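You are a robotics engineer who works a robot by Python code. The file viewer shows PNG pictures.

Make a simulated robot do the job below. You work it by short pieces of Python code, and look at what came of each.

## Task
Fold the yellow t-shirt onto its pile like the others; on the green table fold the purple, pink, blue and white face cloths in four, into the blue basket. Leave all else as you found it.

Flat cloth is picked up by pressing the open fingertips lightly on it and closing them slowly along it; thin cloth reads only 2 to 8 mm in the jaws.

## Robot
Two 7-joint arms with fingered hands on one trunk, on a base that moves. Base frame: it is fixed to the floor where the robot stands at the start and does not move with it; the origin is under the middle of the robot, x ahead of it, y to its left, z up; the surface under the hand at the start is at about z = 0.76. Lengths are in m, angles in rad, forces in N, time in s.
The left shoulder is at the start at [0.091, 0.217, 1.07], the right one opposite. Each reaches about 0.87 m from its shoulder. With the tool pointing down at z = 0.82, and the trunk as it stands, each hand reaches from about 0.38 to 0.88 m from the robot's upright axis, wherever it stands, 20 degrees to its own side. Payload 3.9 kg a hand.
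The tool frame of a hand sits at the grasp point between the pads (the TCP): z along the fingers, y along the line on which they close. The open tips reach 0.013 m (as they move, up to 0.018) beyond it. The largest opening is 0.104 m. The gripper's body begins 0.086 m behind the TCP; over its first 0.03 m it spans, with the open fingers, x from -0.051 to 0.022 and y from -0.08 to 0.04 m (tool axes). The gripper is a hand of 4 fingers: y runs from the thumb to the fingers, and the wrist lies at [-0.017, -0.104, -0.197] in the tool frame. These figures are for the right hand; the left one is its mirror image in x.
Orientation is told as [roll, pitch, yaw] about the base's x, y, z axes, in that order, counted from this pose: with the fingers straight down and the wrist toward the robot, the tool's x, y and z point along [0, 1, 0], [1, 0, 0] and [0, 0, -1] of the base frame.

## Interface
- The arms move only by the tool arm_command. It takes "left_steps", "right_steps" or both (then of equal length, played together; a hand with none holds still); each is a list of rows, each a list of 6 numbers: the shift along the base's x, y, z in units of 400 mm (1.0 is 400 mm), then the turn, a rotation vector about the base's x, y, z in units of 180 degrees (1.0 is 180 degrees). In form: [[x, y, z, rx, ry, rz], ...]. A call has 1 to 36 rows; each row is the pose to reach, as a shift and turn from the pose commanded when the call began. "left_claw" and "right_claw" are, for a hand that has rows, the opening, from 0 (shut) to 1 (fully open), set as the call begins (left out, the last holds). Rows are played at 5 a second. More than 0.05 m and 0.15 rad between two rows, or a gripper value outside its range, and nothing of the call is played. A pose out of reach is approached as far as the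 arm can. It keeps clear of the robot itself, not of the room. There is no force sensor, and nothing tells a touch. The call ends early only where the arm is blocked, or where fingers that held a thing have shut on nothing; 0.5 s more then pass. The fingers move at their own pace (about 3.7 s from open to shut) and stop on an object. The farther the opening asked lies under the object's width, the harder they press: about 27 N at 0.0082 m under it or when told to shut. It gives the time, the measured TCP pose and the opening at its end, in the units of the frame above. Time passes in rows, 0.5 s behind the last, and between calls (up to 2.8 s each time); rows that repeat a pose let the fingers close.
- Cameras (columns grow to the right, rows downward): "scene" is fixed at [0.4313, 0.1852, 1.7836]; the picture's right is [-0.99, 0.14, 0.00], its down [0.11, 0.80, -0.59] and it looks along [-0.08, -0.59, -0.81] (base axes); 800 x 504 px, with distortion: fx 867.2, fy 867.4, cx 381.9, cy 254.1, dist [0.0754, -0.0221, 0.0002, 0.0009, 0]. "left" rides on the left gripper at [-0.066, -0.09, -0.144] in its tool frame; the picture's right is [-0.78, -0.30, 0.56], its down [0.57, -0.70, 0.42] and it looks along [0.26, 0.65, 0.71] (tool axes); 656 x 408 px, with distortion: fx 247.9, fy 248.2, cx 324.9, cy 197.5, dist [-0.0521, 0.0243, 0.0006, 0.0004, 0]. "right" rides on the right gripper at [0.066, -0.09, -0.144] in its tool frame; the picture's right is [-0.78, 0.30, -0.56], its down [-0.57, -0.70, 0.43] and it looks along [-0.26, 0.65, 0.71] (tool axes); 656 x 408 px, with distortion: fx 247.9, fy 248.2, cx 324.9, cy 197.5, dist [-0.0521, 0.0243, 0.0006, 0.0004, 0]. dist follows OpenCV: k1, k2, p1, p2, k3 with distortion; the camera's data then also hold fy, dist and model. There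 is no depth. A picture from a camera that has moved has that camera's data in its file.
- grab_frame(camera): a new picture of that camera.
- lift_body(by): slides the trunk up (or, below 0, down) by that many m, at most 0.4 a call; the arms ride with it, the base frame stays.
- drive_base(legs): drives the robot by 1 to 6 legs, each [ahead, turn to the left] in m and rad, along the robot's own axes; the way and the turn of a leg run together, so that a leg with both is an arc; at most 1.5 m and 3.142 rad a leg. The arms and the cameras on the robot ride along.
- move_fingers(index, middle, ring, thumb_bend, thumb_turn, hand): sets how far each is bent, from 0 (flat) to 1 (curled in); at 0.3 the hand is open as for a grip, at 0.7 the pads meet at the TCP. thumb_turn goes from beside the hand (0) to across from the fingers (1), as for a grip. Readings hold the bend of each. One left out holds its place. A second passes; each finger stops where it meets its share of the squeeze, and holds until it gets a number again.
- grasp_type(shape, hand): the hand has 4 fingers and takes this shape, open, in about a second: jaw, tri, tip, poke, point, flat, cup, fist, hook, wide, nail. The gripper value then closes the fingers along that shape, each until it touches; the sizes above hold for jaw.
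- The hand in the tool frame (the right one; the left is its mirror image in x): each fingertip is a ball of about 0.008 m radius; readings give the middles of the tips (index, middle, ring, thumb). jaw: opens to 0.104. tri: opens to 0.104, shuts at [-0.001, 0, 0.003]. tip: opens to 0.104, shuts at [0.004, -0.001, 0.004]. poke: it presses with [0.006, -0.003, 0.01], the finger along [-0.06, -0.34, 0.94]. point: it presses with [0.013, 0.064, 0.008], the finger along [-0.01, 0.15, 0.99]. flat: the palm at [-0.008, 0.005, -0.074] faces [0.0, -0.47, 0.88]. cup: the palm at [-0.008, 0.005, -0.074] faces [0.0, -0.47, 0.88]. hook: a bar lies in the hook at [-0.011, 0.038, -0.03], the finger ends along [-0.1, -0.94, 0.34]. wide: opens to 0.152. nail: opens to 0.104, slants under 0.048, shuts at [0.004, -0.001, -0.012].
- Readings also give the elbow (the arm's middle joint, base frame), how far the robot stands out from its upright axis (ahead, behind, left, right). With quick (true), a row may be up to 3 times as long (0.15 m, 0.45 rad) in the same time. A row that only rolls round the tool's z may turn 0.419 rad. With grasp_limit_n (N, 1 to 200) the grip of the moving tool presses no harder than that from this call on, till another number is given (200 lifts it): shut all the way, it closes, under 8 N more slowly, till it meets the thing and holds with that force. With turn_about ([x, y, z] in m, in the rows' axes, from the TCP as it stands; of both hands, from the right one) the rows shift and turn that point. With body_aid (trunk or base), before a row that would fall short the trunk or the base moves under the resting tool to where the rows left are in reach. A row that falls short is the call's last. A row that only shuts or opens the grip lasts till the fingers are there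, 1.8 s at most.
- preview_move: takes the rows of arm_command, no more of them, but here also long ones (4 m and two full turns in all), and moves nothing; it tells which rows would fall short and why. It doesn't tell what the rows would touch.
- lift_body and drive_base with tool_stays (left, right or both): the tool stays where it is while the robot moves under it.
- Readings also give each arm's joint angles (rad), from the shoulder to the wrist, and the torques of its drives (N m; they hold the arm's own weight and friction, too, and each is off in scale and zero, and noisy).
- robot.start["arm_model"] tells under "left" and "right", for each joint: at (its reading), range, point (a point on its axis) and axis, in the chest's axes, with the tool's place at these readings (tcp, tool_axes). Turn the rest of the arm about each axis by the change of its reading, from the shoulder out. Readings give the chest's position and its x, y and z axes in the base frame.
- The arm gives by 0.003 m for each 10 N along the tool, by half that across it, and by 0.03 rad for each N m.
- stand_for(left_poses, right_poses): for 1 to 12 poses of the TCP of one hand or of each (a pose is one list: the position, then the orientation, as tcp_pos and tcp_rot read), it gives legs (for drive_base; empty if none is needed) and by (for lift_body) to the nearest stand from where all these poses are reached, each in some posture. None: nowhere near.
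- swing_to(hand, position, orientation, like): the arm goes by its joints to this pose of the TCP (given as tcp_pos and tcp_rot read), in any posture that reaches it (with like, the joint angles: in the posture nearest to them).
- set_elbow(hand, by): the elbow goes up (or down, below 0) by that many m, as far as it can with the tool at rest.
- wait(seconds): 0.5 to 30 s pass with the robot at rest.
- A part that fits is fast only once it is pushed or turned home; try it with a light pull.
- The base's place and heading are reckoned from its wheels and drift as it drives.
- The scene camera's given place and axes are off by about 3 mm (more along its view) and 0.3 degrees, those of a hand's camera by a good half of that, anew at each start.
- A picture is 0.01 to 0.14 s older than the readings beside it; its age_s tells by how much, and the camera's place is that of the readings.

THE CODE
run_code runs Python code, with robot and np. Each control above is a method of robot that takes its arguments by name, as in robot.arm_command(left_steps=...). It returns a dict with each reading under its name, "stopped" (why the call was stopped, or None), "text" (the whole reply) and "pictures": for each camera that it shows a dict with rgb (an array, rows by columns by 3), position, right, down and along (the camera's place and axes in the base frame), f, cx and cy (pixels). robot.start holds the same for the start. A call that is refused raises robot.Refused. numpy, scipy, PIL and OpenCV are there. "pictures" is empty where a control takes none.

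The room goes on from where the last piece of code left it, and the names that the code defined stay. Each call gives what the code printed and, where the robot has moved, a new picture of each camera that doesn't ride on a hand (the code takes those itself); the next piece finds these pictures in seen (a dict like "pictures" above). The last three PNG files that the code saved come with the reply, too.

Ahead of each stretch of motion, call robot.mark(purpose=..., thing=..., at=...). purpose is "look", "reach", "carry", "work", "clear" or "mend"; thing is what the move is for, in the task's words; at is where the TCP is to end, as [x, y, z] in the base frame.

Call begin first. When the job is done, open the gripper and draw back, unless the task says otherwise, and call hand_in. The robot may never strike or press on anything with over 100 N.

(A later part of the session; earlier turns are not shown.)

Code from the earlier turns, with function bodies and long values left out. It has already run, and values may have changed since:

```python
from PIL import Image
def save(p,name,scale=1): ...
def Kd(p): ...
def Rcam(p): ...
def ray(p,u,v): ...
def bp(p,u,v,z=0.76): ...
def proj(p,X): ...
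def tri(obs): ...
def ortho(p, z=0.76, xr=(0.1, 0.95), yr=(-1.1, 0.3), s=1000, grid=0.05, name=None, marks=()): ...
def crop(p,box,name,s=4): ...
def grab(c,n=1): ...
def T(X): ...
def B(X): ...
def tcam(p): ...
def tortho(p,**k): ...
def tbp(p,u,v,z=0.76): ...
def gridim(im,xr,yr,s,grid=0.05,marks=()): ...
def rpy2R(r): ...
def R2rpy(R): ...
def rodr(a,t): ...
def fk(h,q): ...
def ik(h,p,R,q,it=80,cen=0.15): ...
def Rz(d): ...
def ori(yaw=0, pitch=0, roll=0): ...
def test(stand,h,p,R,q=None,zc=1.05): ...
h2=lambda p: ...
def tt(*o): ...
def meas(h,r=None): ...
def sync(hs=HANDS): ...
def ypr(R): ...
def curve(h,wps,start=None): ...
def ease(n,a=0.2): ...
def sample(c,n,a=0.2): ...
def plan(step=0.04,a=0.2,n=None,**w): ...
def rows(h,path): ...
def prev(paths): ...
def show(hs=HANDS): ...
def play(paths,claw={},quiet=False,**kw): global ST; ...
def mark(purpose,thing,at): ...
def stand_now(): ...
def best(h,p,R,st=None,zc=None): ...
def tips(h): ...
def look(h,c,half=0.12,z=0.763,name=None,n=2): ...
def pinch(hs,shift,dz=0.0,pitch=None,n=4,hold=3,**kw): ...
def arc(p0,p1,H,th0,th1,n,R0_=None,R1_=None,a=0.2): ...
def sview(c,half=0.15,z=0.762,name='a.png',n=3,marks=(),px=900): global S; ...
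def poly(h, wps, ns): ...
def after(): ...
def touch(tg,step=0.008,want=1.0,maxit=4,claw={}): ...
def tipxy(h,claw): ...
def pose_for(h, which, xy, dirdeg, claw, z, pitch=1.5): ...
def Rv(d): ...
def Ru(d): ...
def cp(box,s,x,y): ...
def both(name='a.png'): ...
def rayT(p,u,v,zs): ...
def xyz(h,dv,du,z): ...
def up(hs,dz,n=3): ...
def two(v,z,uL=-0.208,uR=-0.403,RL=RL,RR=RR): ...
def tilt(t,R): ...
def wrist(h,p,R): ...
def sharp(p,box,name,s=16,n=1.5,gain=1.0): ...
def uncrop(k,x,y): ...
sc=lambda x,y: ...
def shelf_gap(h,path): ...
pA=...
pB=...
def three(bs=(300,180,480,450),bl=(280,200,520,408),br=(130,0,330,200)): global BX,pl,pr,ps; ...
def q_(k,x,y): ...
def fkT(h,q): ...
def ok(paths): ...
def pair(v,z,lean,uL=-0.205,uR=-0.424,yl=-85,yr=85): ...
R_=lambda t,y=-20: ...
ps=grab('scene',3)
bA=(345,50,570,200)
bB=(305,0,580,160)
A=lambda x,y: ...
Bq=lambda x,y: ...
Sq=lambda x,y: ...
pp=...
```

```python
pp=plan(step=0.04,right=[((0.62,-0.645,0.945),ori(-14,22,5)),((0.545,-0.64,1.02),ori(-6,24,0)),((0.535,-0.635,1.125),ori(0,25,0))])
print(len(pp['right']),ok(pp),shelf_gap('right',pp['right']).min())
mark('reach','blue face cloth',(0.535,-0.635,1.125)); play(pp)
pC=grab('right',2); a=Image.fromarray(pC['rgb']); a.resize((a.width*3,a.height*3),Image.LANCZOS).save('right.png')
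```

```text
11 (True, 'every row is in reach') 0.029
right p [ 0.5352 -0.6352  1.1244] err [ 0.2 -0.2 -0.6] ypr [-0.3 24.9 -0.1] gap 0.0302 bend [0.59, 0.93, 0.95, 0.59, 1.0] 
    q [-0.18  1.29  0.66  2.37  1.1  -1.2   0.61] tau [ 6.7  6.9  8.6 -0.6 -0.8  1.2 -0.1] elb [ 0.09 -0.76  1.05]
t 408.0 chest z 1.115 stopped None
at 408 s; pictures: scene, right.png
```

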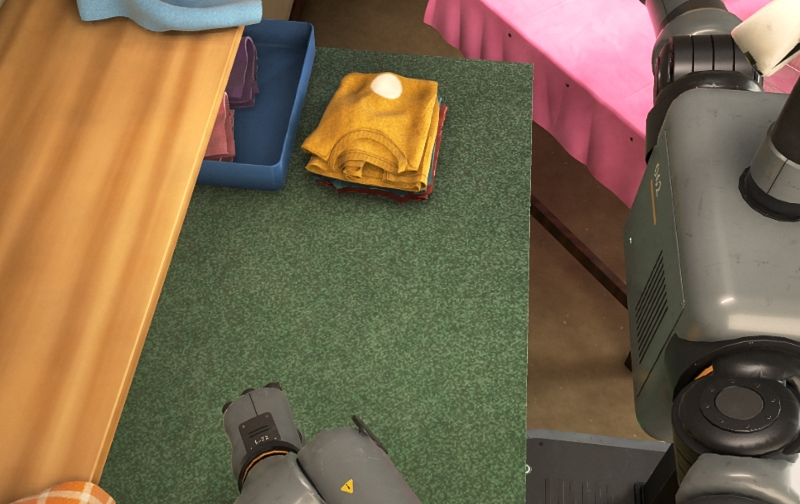

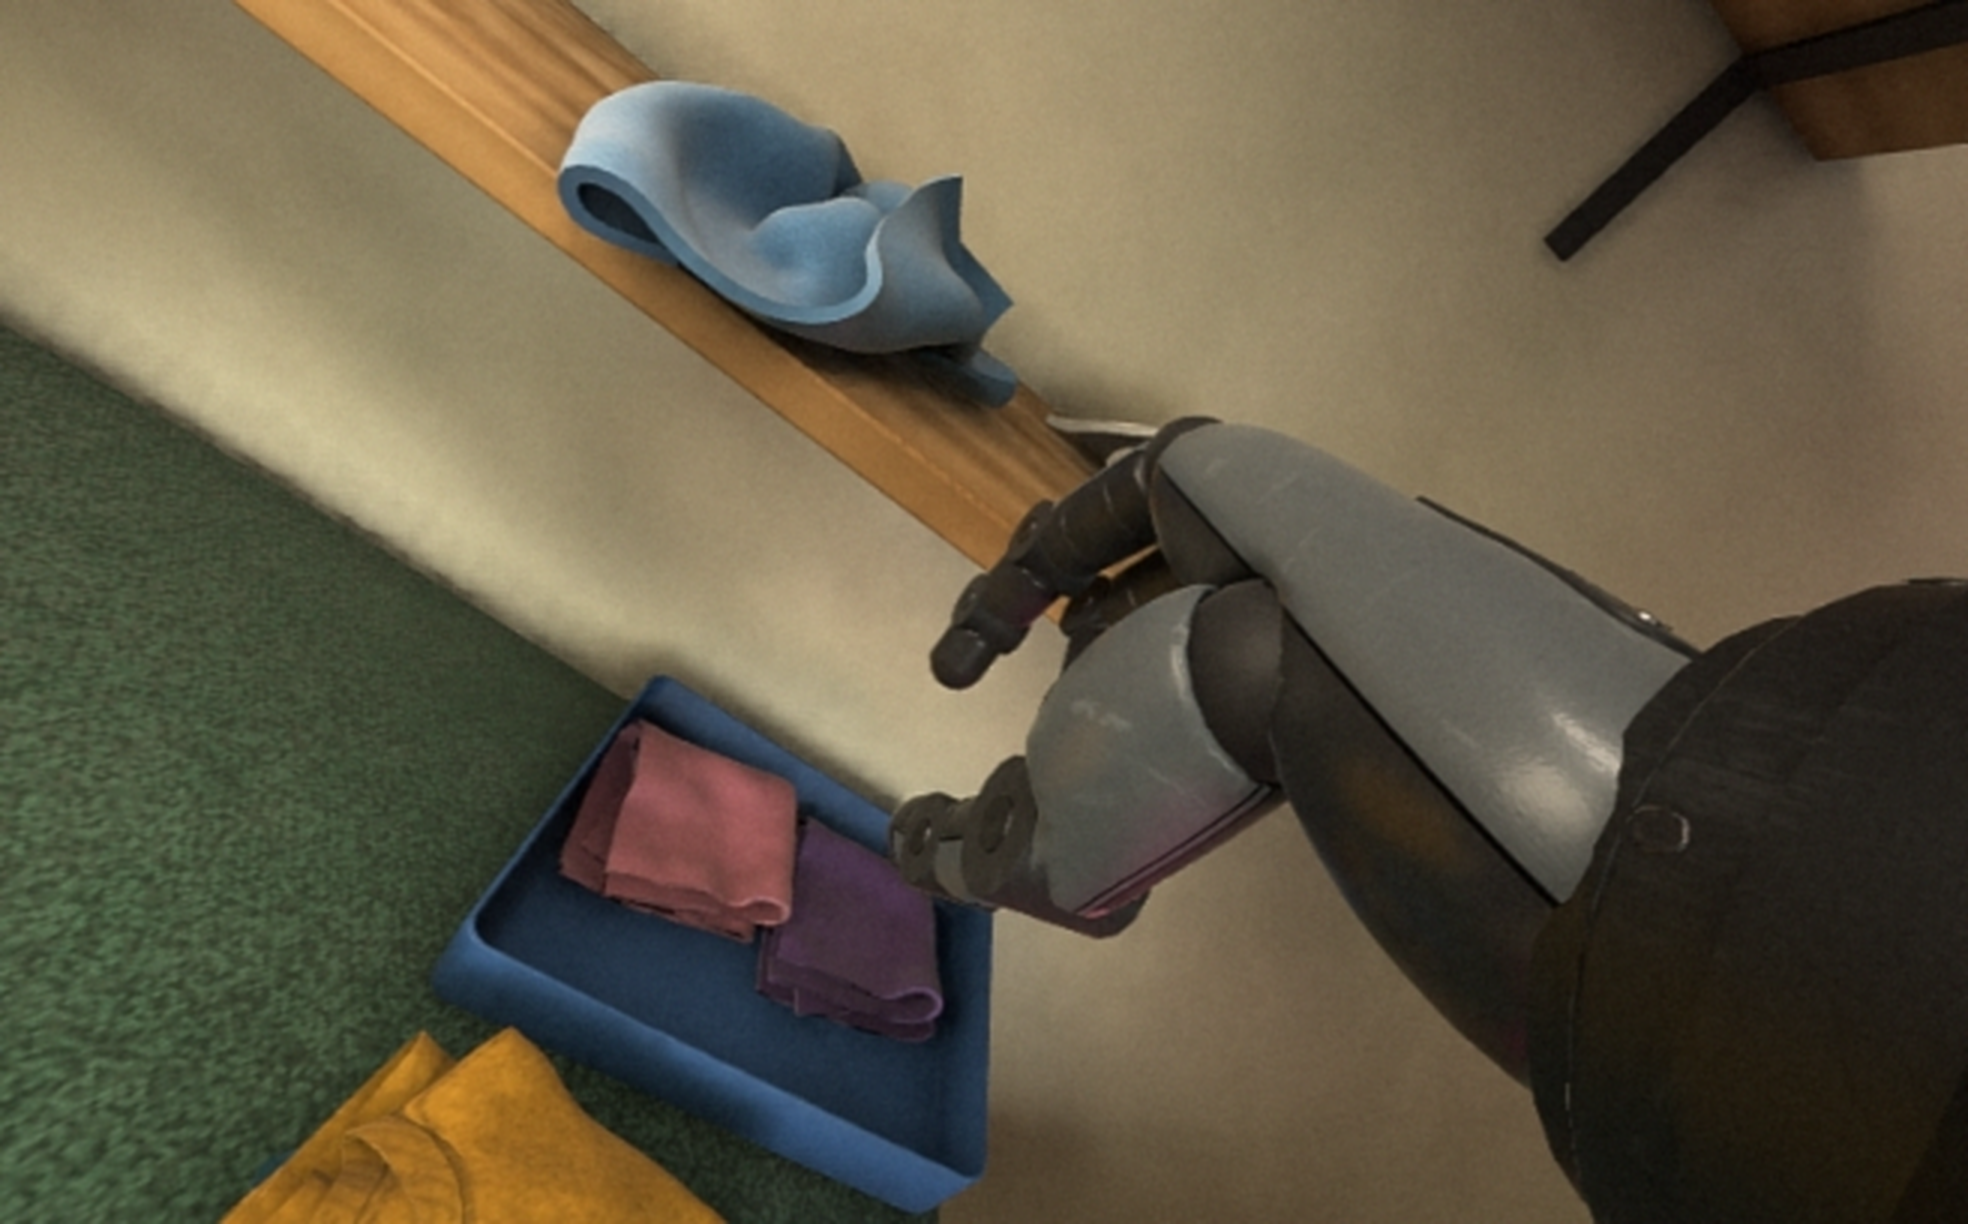

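```python
bC=(175,15,365,145); sharp(pC,bC,'right.png',9)
C=lambda x,y:(pC,*cp(bC,9,x,y))
print(tt(A(392,318),Bq(146,230),(pC,960/3,178/3)))
print(tt(A(445,283),Bq(238,177),(pC,960/3,178/3)))
print(tt(A(870,212),(pC,1012/3,303/3)))
print(tt(A(445,283),Bq(238,177),(pC,1012/3,303/3)))
```

```text
(array([ 0.7686, -0.5454,  1.2155]), array([0.002 , 0.0012, 0.0009]))
(array([ 0.755 , -0.5465,  1.2142]), array([0.0027, 0.0044, 0.002 ]))
(array([ 0.715 , -0.5913,  1.1894]), array([0.0056, 0.0056]))
(array([ 0.8053, -0.6009,  1.1875]), array([0.0017, 0.0012, 0.0006]))
at 408 s; pictures: right.png
```

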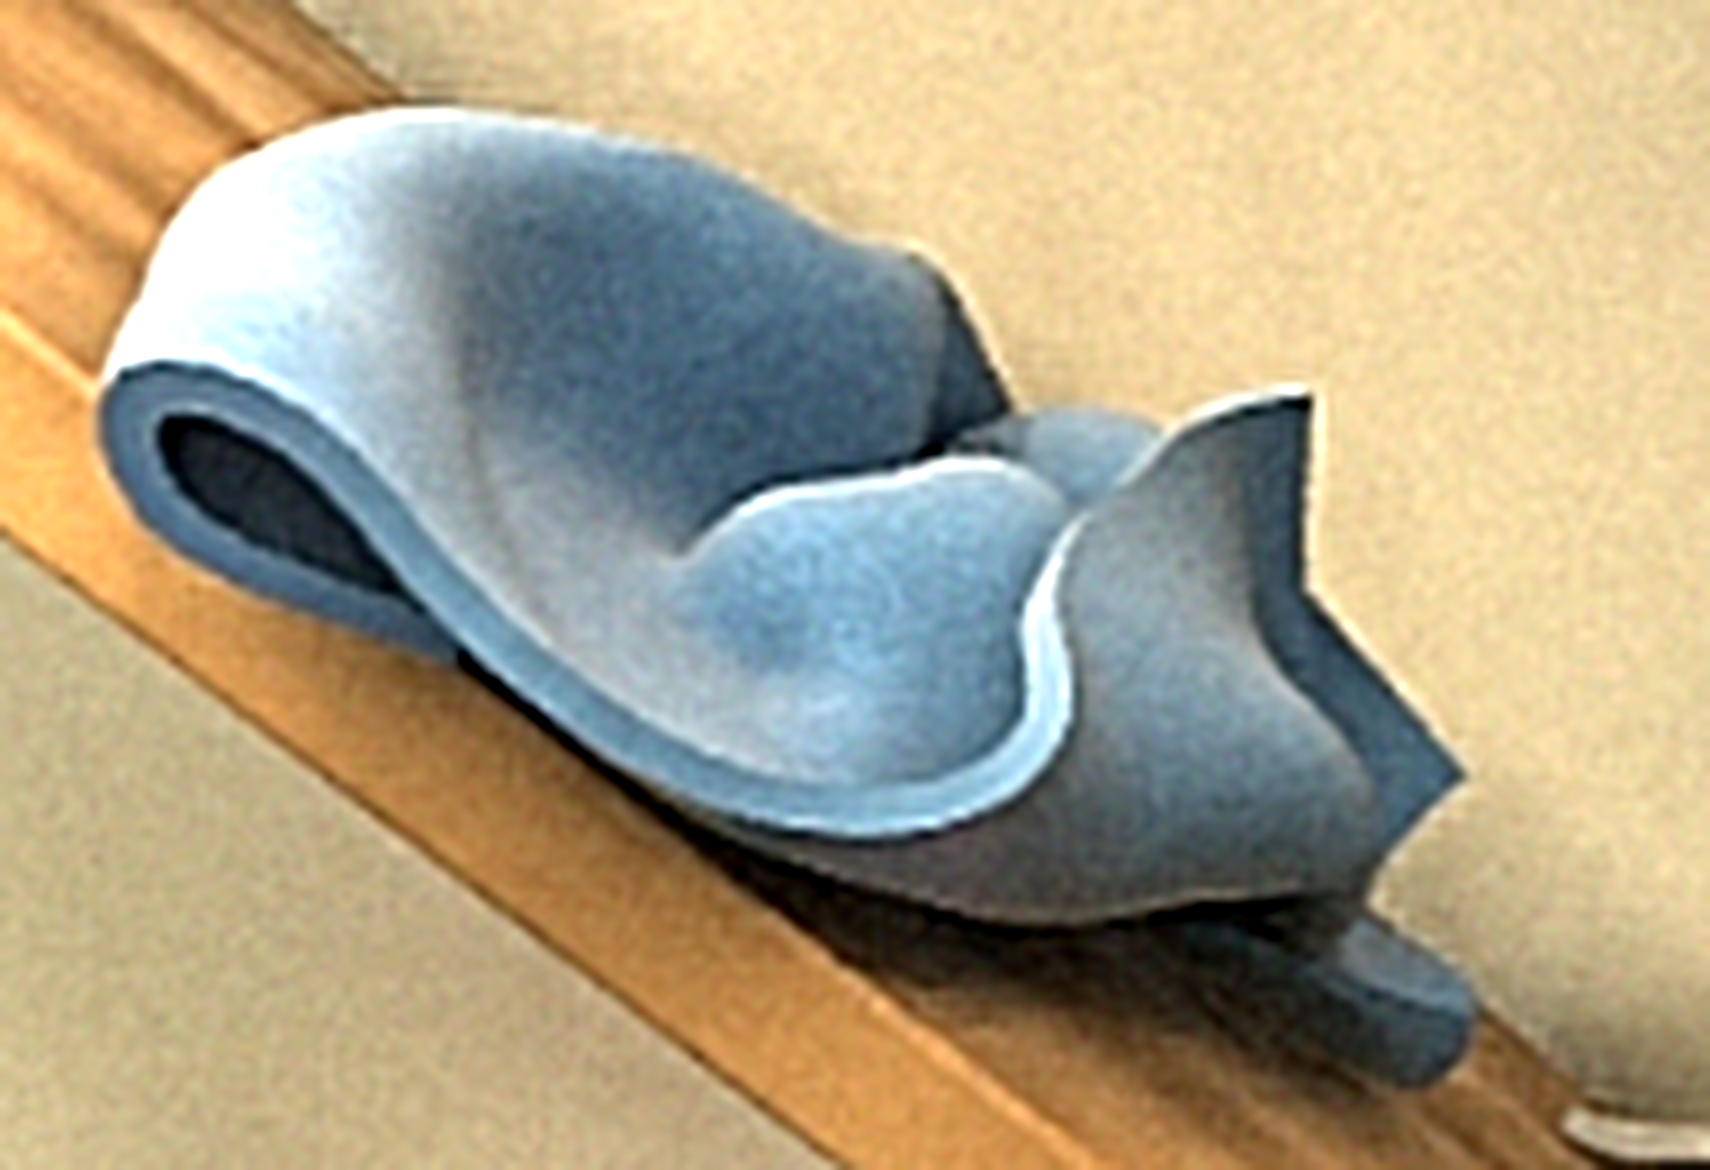

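```python
def match(o,curve_,f):
    cs=np.array(curve_,float); d=np.vstack([np.linspace(cs[i],cs[i+1],20) for i in range(len(cs)-1)])
    r=[(tri((o,f(*c)))) for c in d]; e=np.array([np.max(x[1]) for x in r]); k=e.argmin()
    return T(r[k][0]).round(4),round(e[k],4),d[k].round()
e1A=[(392,318),(430,365),(500,385),(700,400),(1000,392),(1200,360),(1380,320),(1500,370),(1620,540),(1655,650)]
e1C=[(1300,395),(1200,415),(1150,465),(1070,530),(1045,620),(1040,730),(950,805),(850,812),(700,760),(550,660),(400,520),(300,410),(180,385)]
for c in e1C[:8]: print(c,match(C(*c),e1A,A))
e2A=[(392,318),(450,340),(520,360),(650,350),(740,300),(860,215)]
for c in [(1295,405),(1282,500),(1280,600),(1340,700),(1400,800)]: print(c,match(C(*c),e2A,A))
for c in e1A[:7]: print('A',c,match(A(*c),e1C,C))
```

```text
(1300, 395) (array([ 0.767 , -0.544 ,  1.2152]), np.float64(0.001), array([392., 318.]))
(1200, 415) (array([ 0.7518, -0.5359,  1.2051]), np.float64(0.0), array([471., 377.]))
(1150, 465) (array([ 0.7309, -0.5362,  1.1968]), np.float64(0.0), array([605., 393.]))
(1070, 530) (array([ 0.6917, -0.5366,  1.1872]), np.float64(0.0), array([874., 395.]))
(1045, 620) (array([ 0.6715, -0.5421,  1.1799]), np.float64(0.0001), array([1053.,  384.]))
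(1040, 730) (array([ 0.6442, -0.5505,  1.1744]), np.float64(0.0), array([1314.,  335.]))
(950, 805) (array([ 0.6263, -0.5489,  1.1661]), np.float64(0.0001), array([1494.,  367.]))
(850, 812) (array([ 0.6203, -0.5421,  1.1607]), np.float64(0.0), array([1544.,  433.]))
(1295, 405) (array([ 0.7677, -0.5445,  1.2143]), np.float64(0.0004), array([392., 318.]))
(1282, 500) (array([ 0.7663, -0.5512,  1.2035]), np.float64(0.0), array([447., 339.]))
(1280, 600) (array([ 0.7649, -0.5596,  1.1925]), np.float64(0.0), array([505., 356.]))
(1340, 700) (array([ 0.7852, -0.5761,  1.1856]), np.float64(0.0), array([472., 346.]))
(1400, 800) (array([ 0.8081, -0.5952,  1.1777]), np.float64(0.0001), array([441., 337.]))
A (392, 318) (array([ 0.7666, -0.543 ,  1.2145]), np.float64(0.0002), array([1284.,  398.]))
A (430, 365) (array([ 0.7595, -0.5377,  1.2078]), np.float64(0.0001), array([1226.,  410.]))
A (500, 385) (array([ 0.7474, -0.5358,  1.2024]), np.float64(0.0001), array([1184.,  431.]))
A (700, 400) (array([ 0.7165, -0.5361,  1.1923]), np.float64(0.0), array([1116.,  492.]))
A (1000, 392) (array([ 0.6776, -0.5408,  1.1811]), np.float64(0.0), array([1050.,  601.]))
A (1200, 360) (array([ 0.6561, -0.5477,  1.1755]), np.float64(0.0001), array([1042.,  695.]))
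A (1380, 320) (array([ 0.6371, -0.5508,  1.1745]), np.float64(0.0001), array([1031.,  738.]))
at 408 s; pictures: none, as the robot has not moved
```

```python
print('ridge',match(C(1090,412),[(220,570),(350,470),(480,415),(560,430),(600,470)],A), match(C(980,462),[(600,580),(700,490),(780,430),(900,430)],A))
G=np.array([0.757,-0.546,1.202])
for y,p_,r_ in [(49,0,0),(49,0,-15),(49,-10,-20),(49,-15,-30),(45,-5,-20),(60,0,-15),(60,-10,-20),(40,0,-20),(49,0,-25)]:
    R=ori(y,p_,r_); w=wrist('right',G,R); s,z=stand_now()
    print((y,p_,r_),'z',R[:,2].round(2),'y',R[:,1].round(2),'w',w.round(3),round(np.linalg.norm(w-np.array([0.122,-0.467,1.07])),3),best('right',G,R))
print(tipxy('right',0.24),tipxy('right',0.28),tipxy('right',0.0))
```

```text
ridge (array([ 0.7318, -0.5259,  1.1967]), np.float64(0.0001), array([571., 441.])) (array([ 0.7177, -0.5199,  1.1839]), np.float64(0.0001), array([668., 518.]))
(49, 0, 0) z [ 0.  0. -1.] y [0.66 0.75 0.  ] w [ 0.702 -0.636  1.399] 0.687 (np.float64(0.03), array([ 1.81,  0.76, -0.79,  0.4 ,  1.59, -1.65, -0.72]), array([ 0.38, -0.55,  1.25]))
(49, 0, -15) z [ 0.2  -0.17 -0.97] y [0.66 0.75 0.  ] w [ 0.663 -0.602  1.397] 0.646 (np.float64(0.59), array([ 1.69,  1.01, -0.96,  0.96,  1.67, -1.42, -0.58]), array([ 0.35, -0.62,  1.23]))
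(49, -10, -20) z [ 0.15 -0.35 -0.93] y [ 0.65  0.74 -0.17] w [ 0.673 -0.565  1.408] 0.654 (np.float64(0.54), array([ 1.8 ,  0.94, -1.14,  0.89,  1.64, -1.47, -0.63]), array([ 0.36, -0.59,  1.25]))
(49, -15, -30) z [ 0.23 -0.5  -0.84] y [ 0.63  0.73 -0.26] w [ 0.658 -0.532  1.402] 0.634 (np.float64(0.6), array([ 1.81,  1.01, -1.23,  1.09,  1.55, -1.41, -0.6 ]), array([ 0.35, -0.61,  1.25]))
(45, -5, -20) z [ 0.18 -0.3  -0.94] y [ 0.7   0.7  -0.09] w [ 0.659 -0.571  1.401] 0.64 (np.float64(0.61), array([ 1.75,  1.03, -1.1 ,  1.04,  1.62, -1.4 , -0.49]), array([ 0.35, -0.62,  1.24]))
(60, 0, -15) z [ 0.22 -0.13 -0.97] y [0.5  0.87 0.  ] w [ 0.675 -0.619  1.397] 0.66 (np.float64(0.5), array([ 1.72,  0.93, -0.89,  0.77,  1.72, -1.51, -0.84]), array([ 0.36, -0.6 ,  1.23]))
(60, -10, -20) z [ 0.21 -0.31 -0.93] y [ 0.49  0.85 -0.17] w [ 0.678 -0.58   1.408] 0.66 (np.float64(0.49), array([ 1.8 ,  0.91, -1.07,  0.79,  1.69, -1.52, -0.86]), array([ 0.36, -0.58,  1.25]))
(40, 0, -20) z [ 0.22 -0.26 -0.94] y [0.77 0.64 0.  ] w [ 0.644 -0.573  1.393] 0.623 (np.float64(0.69), array([ 1.68,  1.1 , -1.06,  1.18,  1.56, -1.32, -0.34]), array([ 0.34, -0.64,  1.23]))
(49, 0, -25) z [ 0.32 -0.28 -0.91] y [0.66 0.75 0.  ] w [ 0.638 -0.58   1.388] 0.616 (np.float64(0.72), array([ 1.63,  1.13, -0.99,  1.23,  1.58, -1.29, -0.51]), array([ 0.33, -0.65,  1.22]))
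(array([0.0095, 0.0195, 0.004 ]), array([ 0.    , -0.0205,  0.003 ])) (array([0.0095, 0.0216, 0.004 ]), array([ 0.    , -0.0226,  0.003 ])) (array([0.0095, 0.007 , 0.004 ]), array([ 0.   , -0.008,  0.003]))
at 408 s; pictures: none, as the robot has not moved
```

```python
RG=ori(47,-8,-22); G=np.array([0.757,-0.546,1.202]); TG=G-RG@np.array([0.005,0,0.0035]); pre=TG-0.05*RG[:,2]
pp=plan(step=0.04,right=[((0.545,-0.628,1.205),ori(10,20,-5)),((0.62,-0.58,1.268),ori(30,6,-14)),(pre,RG)])
print(len(pp['right']),ok(pp),shelf_gap('right',pp['right']).min(),pre)
mark('reach','blue face cloth',pre); play(pp,claw={'right':0.28})
pD=grab('right',2); a=Image.fromarray(pD['rgb']); a.resize((a.width*3,a.height*3),Image.LANCZOS).save('right.png')
print(proj(pD,B(np.array([[0.767,-0.544,1.215],G,[0.8053,-0.6009,1.1875]])))*3)
```

```text
12 (True, 'every row is in reach') 0.037 [ 0.7506 -0.5303  1.253 ]
right p [ 0.7514 -0.5298  1.2524] err [ 0.7  0.5 -0.6] ypr [ 46.8  -8.2 -21.9] gap 0.0302 bend [0.59, 0.93, 0.95, 0.59, 1.0] 
    q [ 1.76  0.79 -0.71  0.8   1.24 -1.65 -0.62] tau [20.   3.8  6.   2.  -0.5  0.9 -0. ] elb [ 0.38 -0.56  1.24]
t 411.5 chest z 1.1141 stopped None
[[908.2588 775.7636]
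 [852.525  784.9908]
 [940.6149 914.0276]]
at 411 s; pictures: scene, right.png
```

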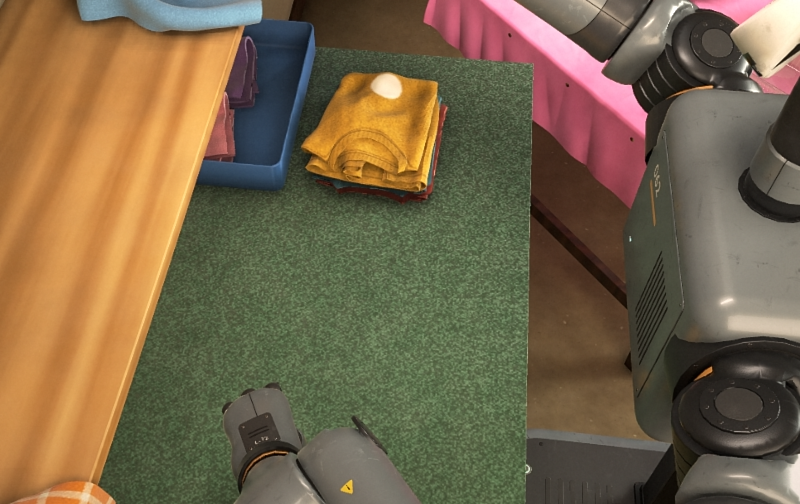

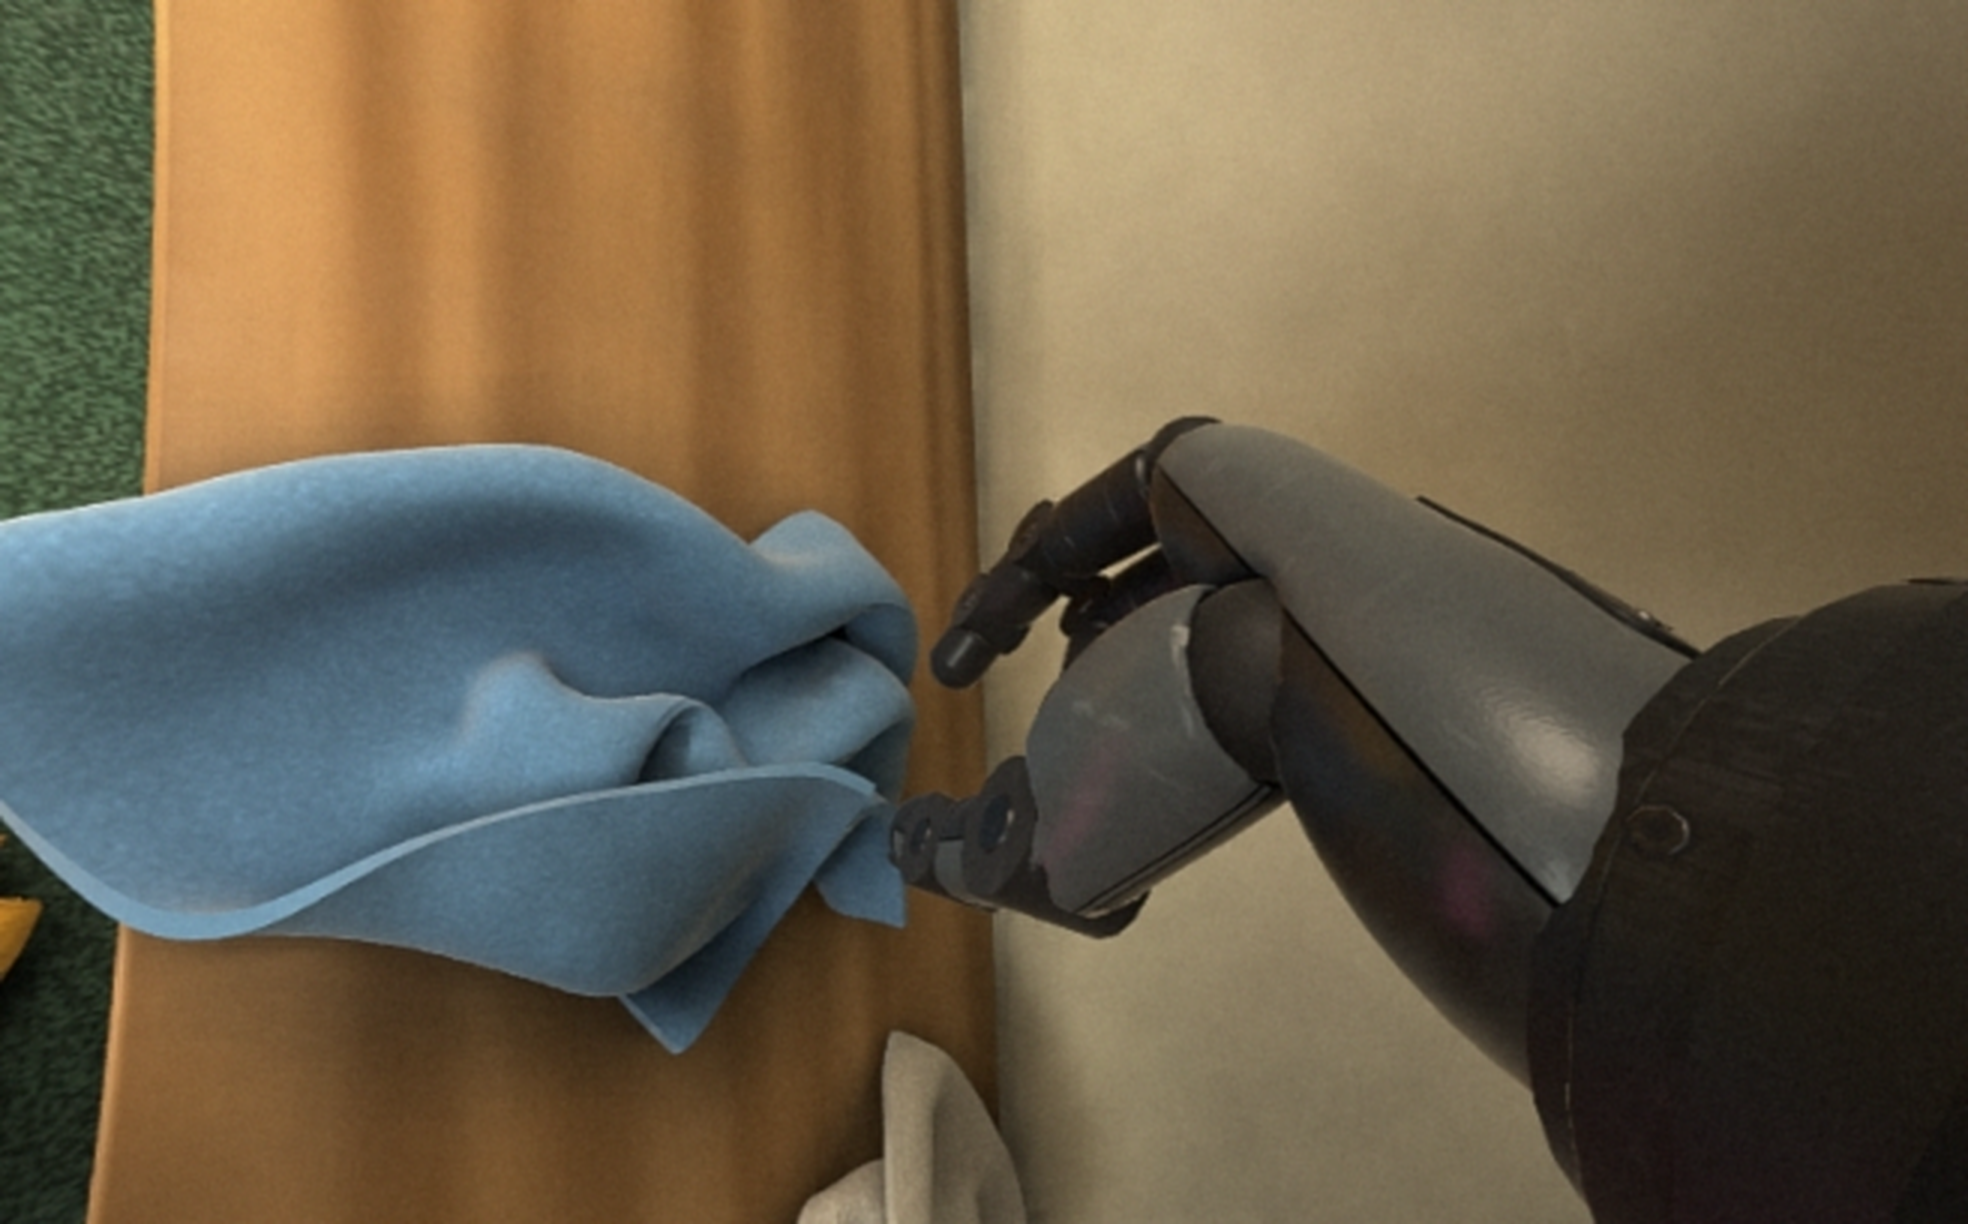

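```python
bD=(190,210,340,360); sharp(pD,bD,'right.png',9); D=lambda x,y:(pD,*cp(bD,9,x,y))
print(tt((pD,873/3,788/3),C(1305,392)),tt((pD,873/3,788/3),A(392,318)),tt((pD,873/3,788/3),C(1305,392),A(392,318),Bq(146,230)))
print('C4',tt((pD,904/3,925/3),C(1462,775)),tt((pD,904/3,925/3),A(445,283)))
print('fold',tt((pD,680/3,1050/3),A(870,212)),tt((pD,680/3,1050/3),C(1440,1070)))
```

```text
(array([ 0.7522, -0.5452,  1.2167]), array([0.0006, 0.0006])) (array([ 0.762 , -0.5443,  1.2123]), array([0.0051, 0.0051])) (array([ 0.762 , -0.5433,  1.2156]), array([0.0073, 0.0022, 0.0035, 0.0043]))
C4 (array([ 0.7865, -0.5987,  1.1891]), array([0.0004, 0.0004])) (array([ 0.7977, -0.5995,  1.1848]), array([0.0061, 0.0061]))
fold (array([ 0.7231, -0.6124,  1.1707]), array([0.0059, 0.0059])) (array([ 0.7221, -0.6188,  1.1609]), array([0.0008, 0.0008]))
at 411 s; pictures: right.png
```

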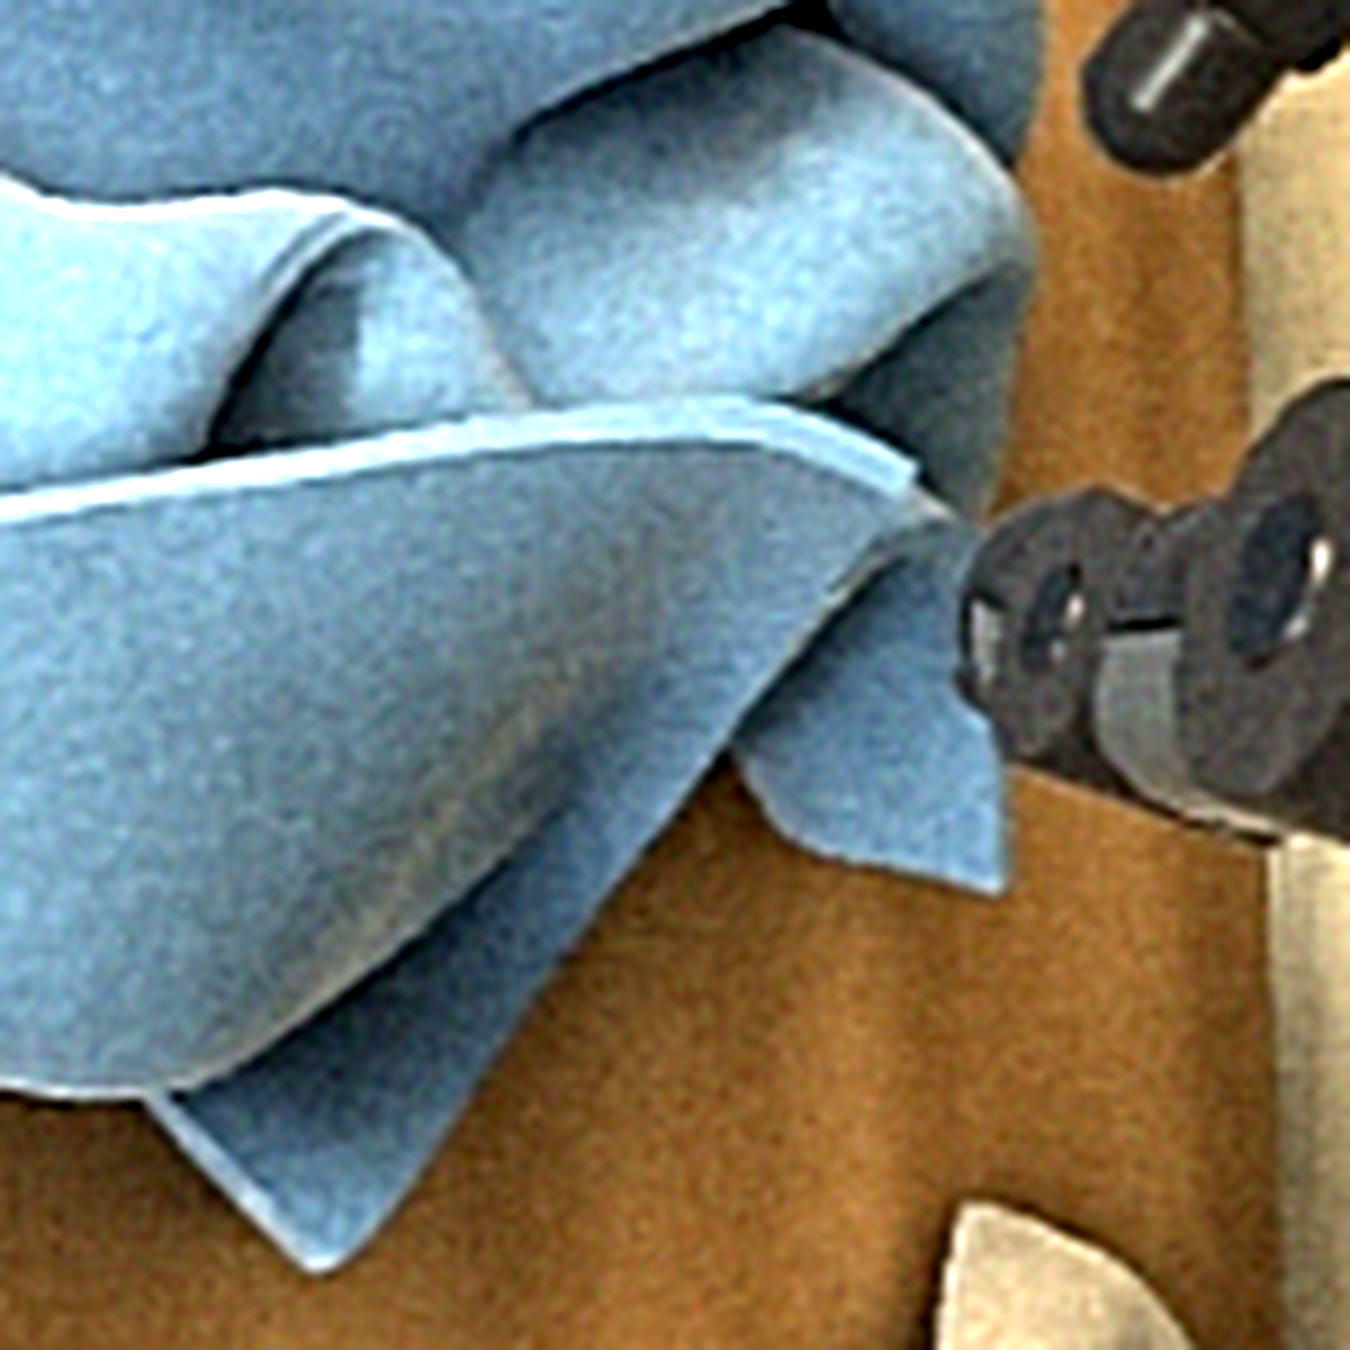

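```python
e1D=[(912,482),(830,440),(740,420),(600,425),(400,448),(200,480),(0,510)]
E1=[match(D(*c),e1C,C) for c in e1D]
e2C=[(1305,400),(1290,500),(1285,600),(1330,700),(1385,800),(1370,900),(1470,1010)]
E2=[match(D(*c),e2C,C) for c in [(905,500),(820,610),(730,745),(600,920),(450,1130)]]
G=np.array([0.7415,-0.547,1.2025]); TG=G-RG@np.array([0.005,0,0.0035])
for e in E1+E2: print(e, 'tool',(RG.T@(e[0]-G)).round(4))
print('ridge',match(D(700,400),[(1020,412),(1090,410),(1160,430)],C),match(D(380,215),[(900,470),(980,460),(1050,495)],C))
```

```text
(array([ 0.7527, -0.545 ,  1.2156]), np.float64(0.0002), array([1295.,  396.])) tool [-0.0117  0.0072 -0.0106]
(array([ 0.7477, -0.5408,  1.2105]), np.float64(0.0001), array([1247.,  406.])) tool [-0.0037  0.0076 -0.0084]
(array([ 0.7403, -0.5383,  1.2072]), np.float64(0.0001), array([1216.,  412.])) tool [ 0.0043  0.0048 -0.0076]
(array([ 0.7294, -0.5372,  1.2016]), np.float64(0.0), array([1176.,  439.])) tool [ 0.0148 -0.0009 -0.0049]
(array([ 0.7139, -0.5371,  1.1951]), np.float64(0.0), array([1133.,  479.])) tool [ 0.0283 -0.0104 -0.0018]
(array([ 0.6983, -0.5373,  1.1917]), np.float64(0.0), array([1104.,  503.])) tool [ 0.0406 -0.0206 -0.0015]
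(array([ 0.6843, -0.5374,  1.188 ]), np.float64(0.0), array([1070.,  530.])) tool [ 0.0519 -0.0297 -0.0007]
(array([ 0.752 , -0.5467,  1.2155]), np.float64(0.0), array([1304.,  405.])) tool [-0.0121  0.0055 -0.0101]
(array([ 0.7595, -0.5611,  1.193 ]), np.float64(0.0001), array([1287.,  605.])) tool [-0.0177  0.0033  0.017 ]
(array([ 0.7518, -0.5735,  1.1876]), np.float64(0.0), array([1328.,  695.])) tool [-0.0176 -0.0102  0.0249]
(array([ 0.7389, -0.5873,  1.1834]), np.float64(0.0), array([1379.,  789.])) tool [-0.015  -0.0283  0.0312]
(array([ 0.7299, -0.6077,  1.1699]), np.float64(0.0002), array([1428.,  964.])) tool [-0.0157 -0.0473  0.049 ]
ridge (array([ 0.74  , -0.5353,  1.201 ]), np.float64(0.0015), array([1160.,  430.])) (array([ 0.7196, -0.5183,  1.1827]), np.float64(0.0), array([967., 462.]))
at 411 s; pictures: none, as the robot has not moved
```

```python
for c in [(760,370),(850,310),(950,240)]: print('ridge',match(D(*c),[(1000,420),(1020,412),(1090,408),(1160,430)],C))
G2=G+RG@np.array([0.001,0.0,0.005]); TG=G2-RG@np.array([0.005,0,0.0035]); print(TG)
pp=plan(step=0.016,right=[(TG-0.028*RG[:,2]+0.002*RG[:,1],RG),(TG,RG)])
print(len(pp['right']),ok(pp))
mark('reach','blue face cloth',TG); play(pp,claw={'right':0.24})
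pE=grab('right',2); sharp(pE,(230,170,400,340),'right.png',7)
```

```text
ridge (array([ 0.7474, -0.5341,  1.2005]), np.float64(0.0011), array([1160.,  430.]))
ridge (array([ 0.7599, -0.5313,  1.1994]), np.float64(0.0001), array([1156.,  429.]))
ridge (array([ 0.7756, -0.526 ,  1.1971]), np.float64(0.0), array([1131.,  421.]))
[ 0.7446 -0.5499  1.2026]
5 (True, 'every row is in reach')
right p [ 0.7451 -0.55    1.2023] err [ 0.5 -0.1 -0.3] ypr [ 47.2  -8.1 -22.1] gap 0.0242 bend [0.61, 0.93, 0.95, 0.61, 1.0] 
    q [ 1.55  0.92 -0.66  1.09  1.28 -1.61 -0.55] tau [19.4  3.8  7.5  1.2 -0.5  0.9 -0.1] elb [ 0.37 -0.61  1.2 ]
t 412.9 chest z 1.1154 stopped None
at 413 s; pictures: scene, right.png
```

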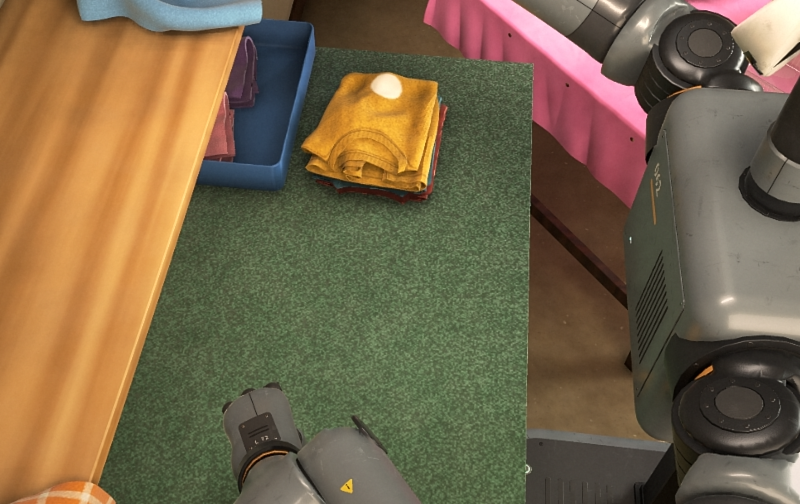

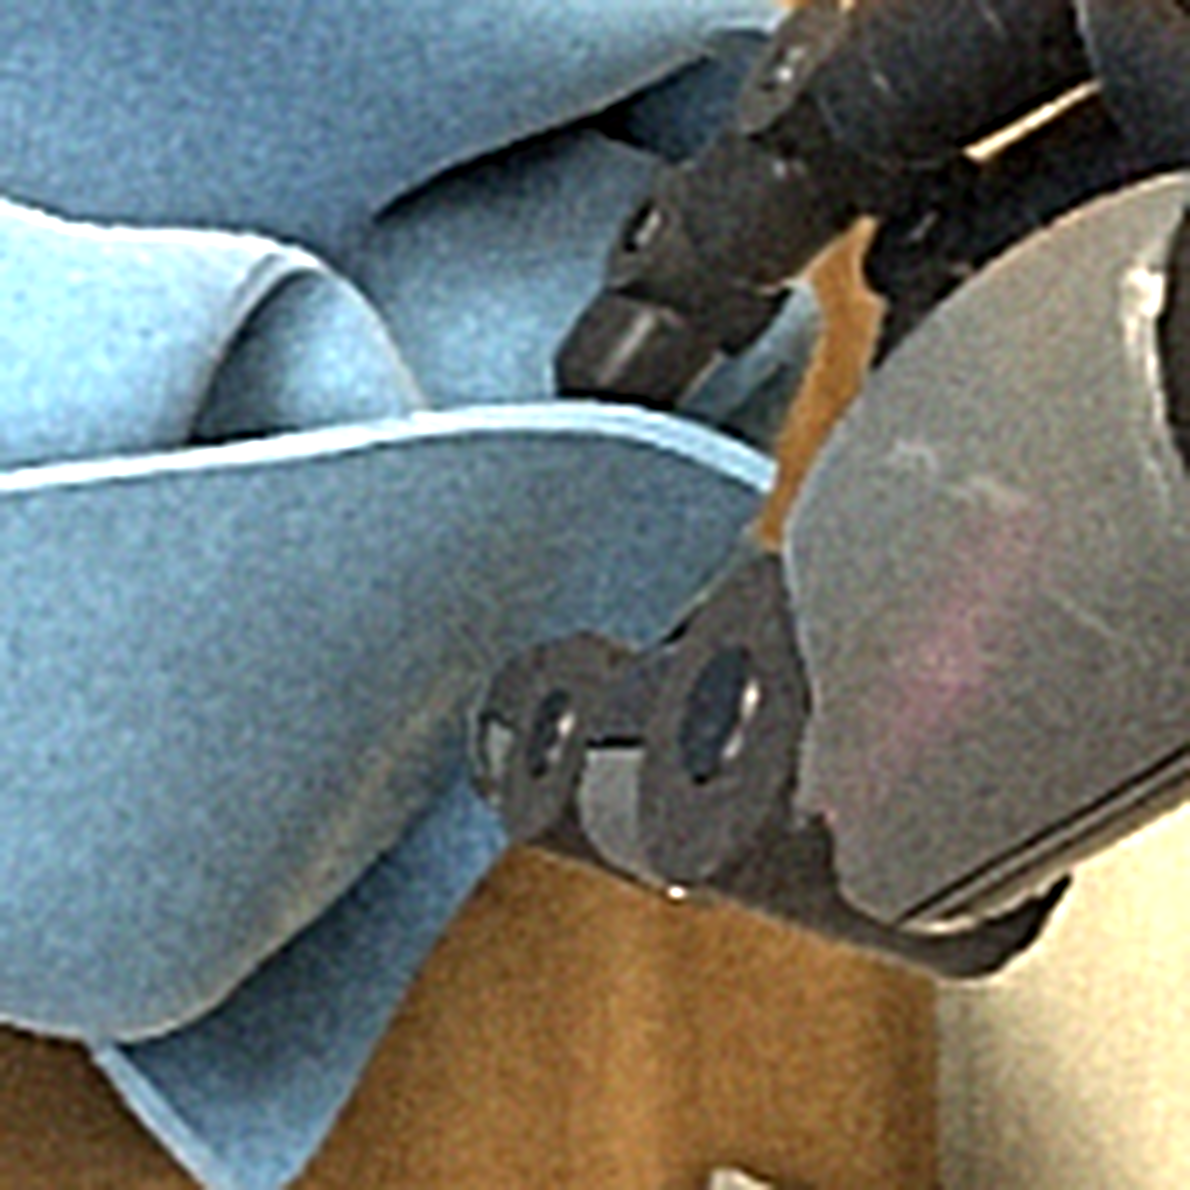

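```python
mark('reach','blue face cloth',TG); pinch(['right'],0.0,n=2,hold=3,grasp_limit_n=12)
pE=grab('right',2); sharp(pE,(230,170,400,340),'a.png',5)
up=TG+np.array([-0.022,0.008,0.04])
mark('carry','blue face cloth',up); play(plan(step=0.018,right=[(up,ori(44,-4,-20))]))
pF=grab('right',2); a=Image.fromarray(pF['rgb']); a.resize((a.width*3,a.height*3),Image.LANCZOS).save('right.png')
```

```text
right p [ 0.7453 -0.5501  1.2019] err [ 0.6 -0.2 -0.7] ypr [ 47.1  -8.1 -22.1] gap 0.0 bend [0.67, 1.0, 1.0, 0.7, 1.0] 
    q [ 1.55  0.92 -0.66  1.09  1.28 -1.61 -0.55] tau [19.8  3.8  7.6  1.4 -0.5  0.8 -0.1] elb [ 0.37 -0.61  1.2 ]
t 415.7 chest z 1.1154 stopped None
right p [ 0.7231 -0.5423  1.2417] err [ 0.5 -0.4 -0.9] ypr [ 44.2  -4.  -20. ] gap 0.0 bend [0.67, 1.0, 1.0, 0.7, 1.0] 
    q [ 1.58  0.95 -0.61  1.14  1.3  -1.66 -0.43] tau [19.6  3.8  7.4  1.1 -0.5  0.8 -0. ] elb [ 0.36 -0.62  1.21]
t 417.0 chest z 1.1154 stopped None
at 417 s; pictures: scene, a.png, right.png
```

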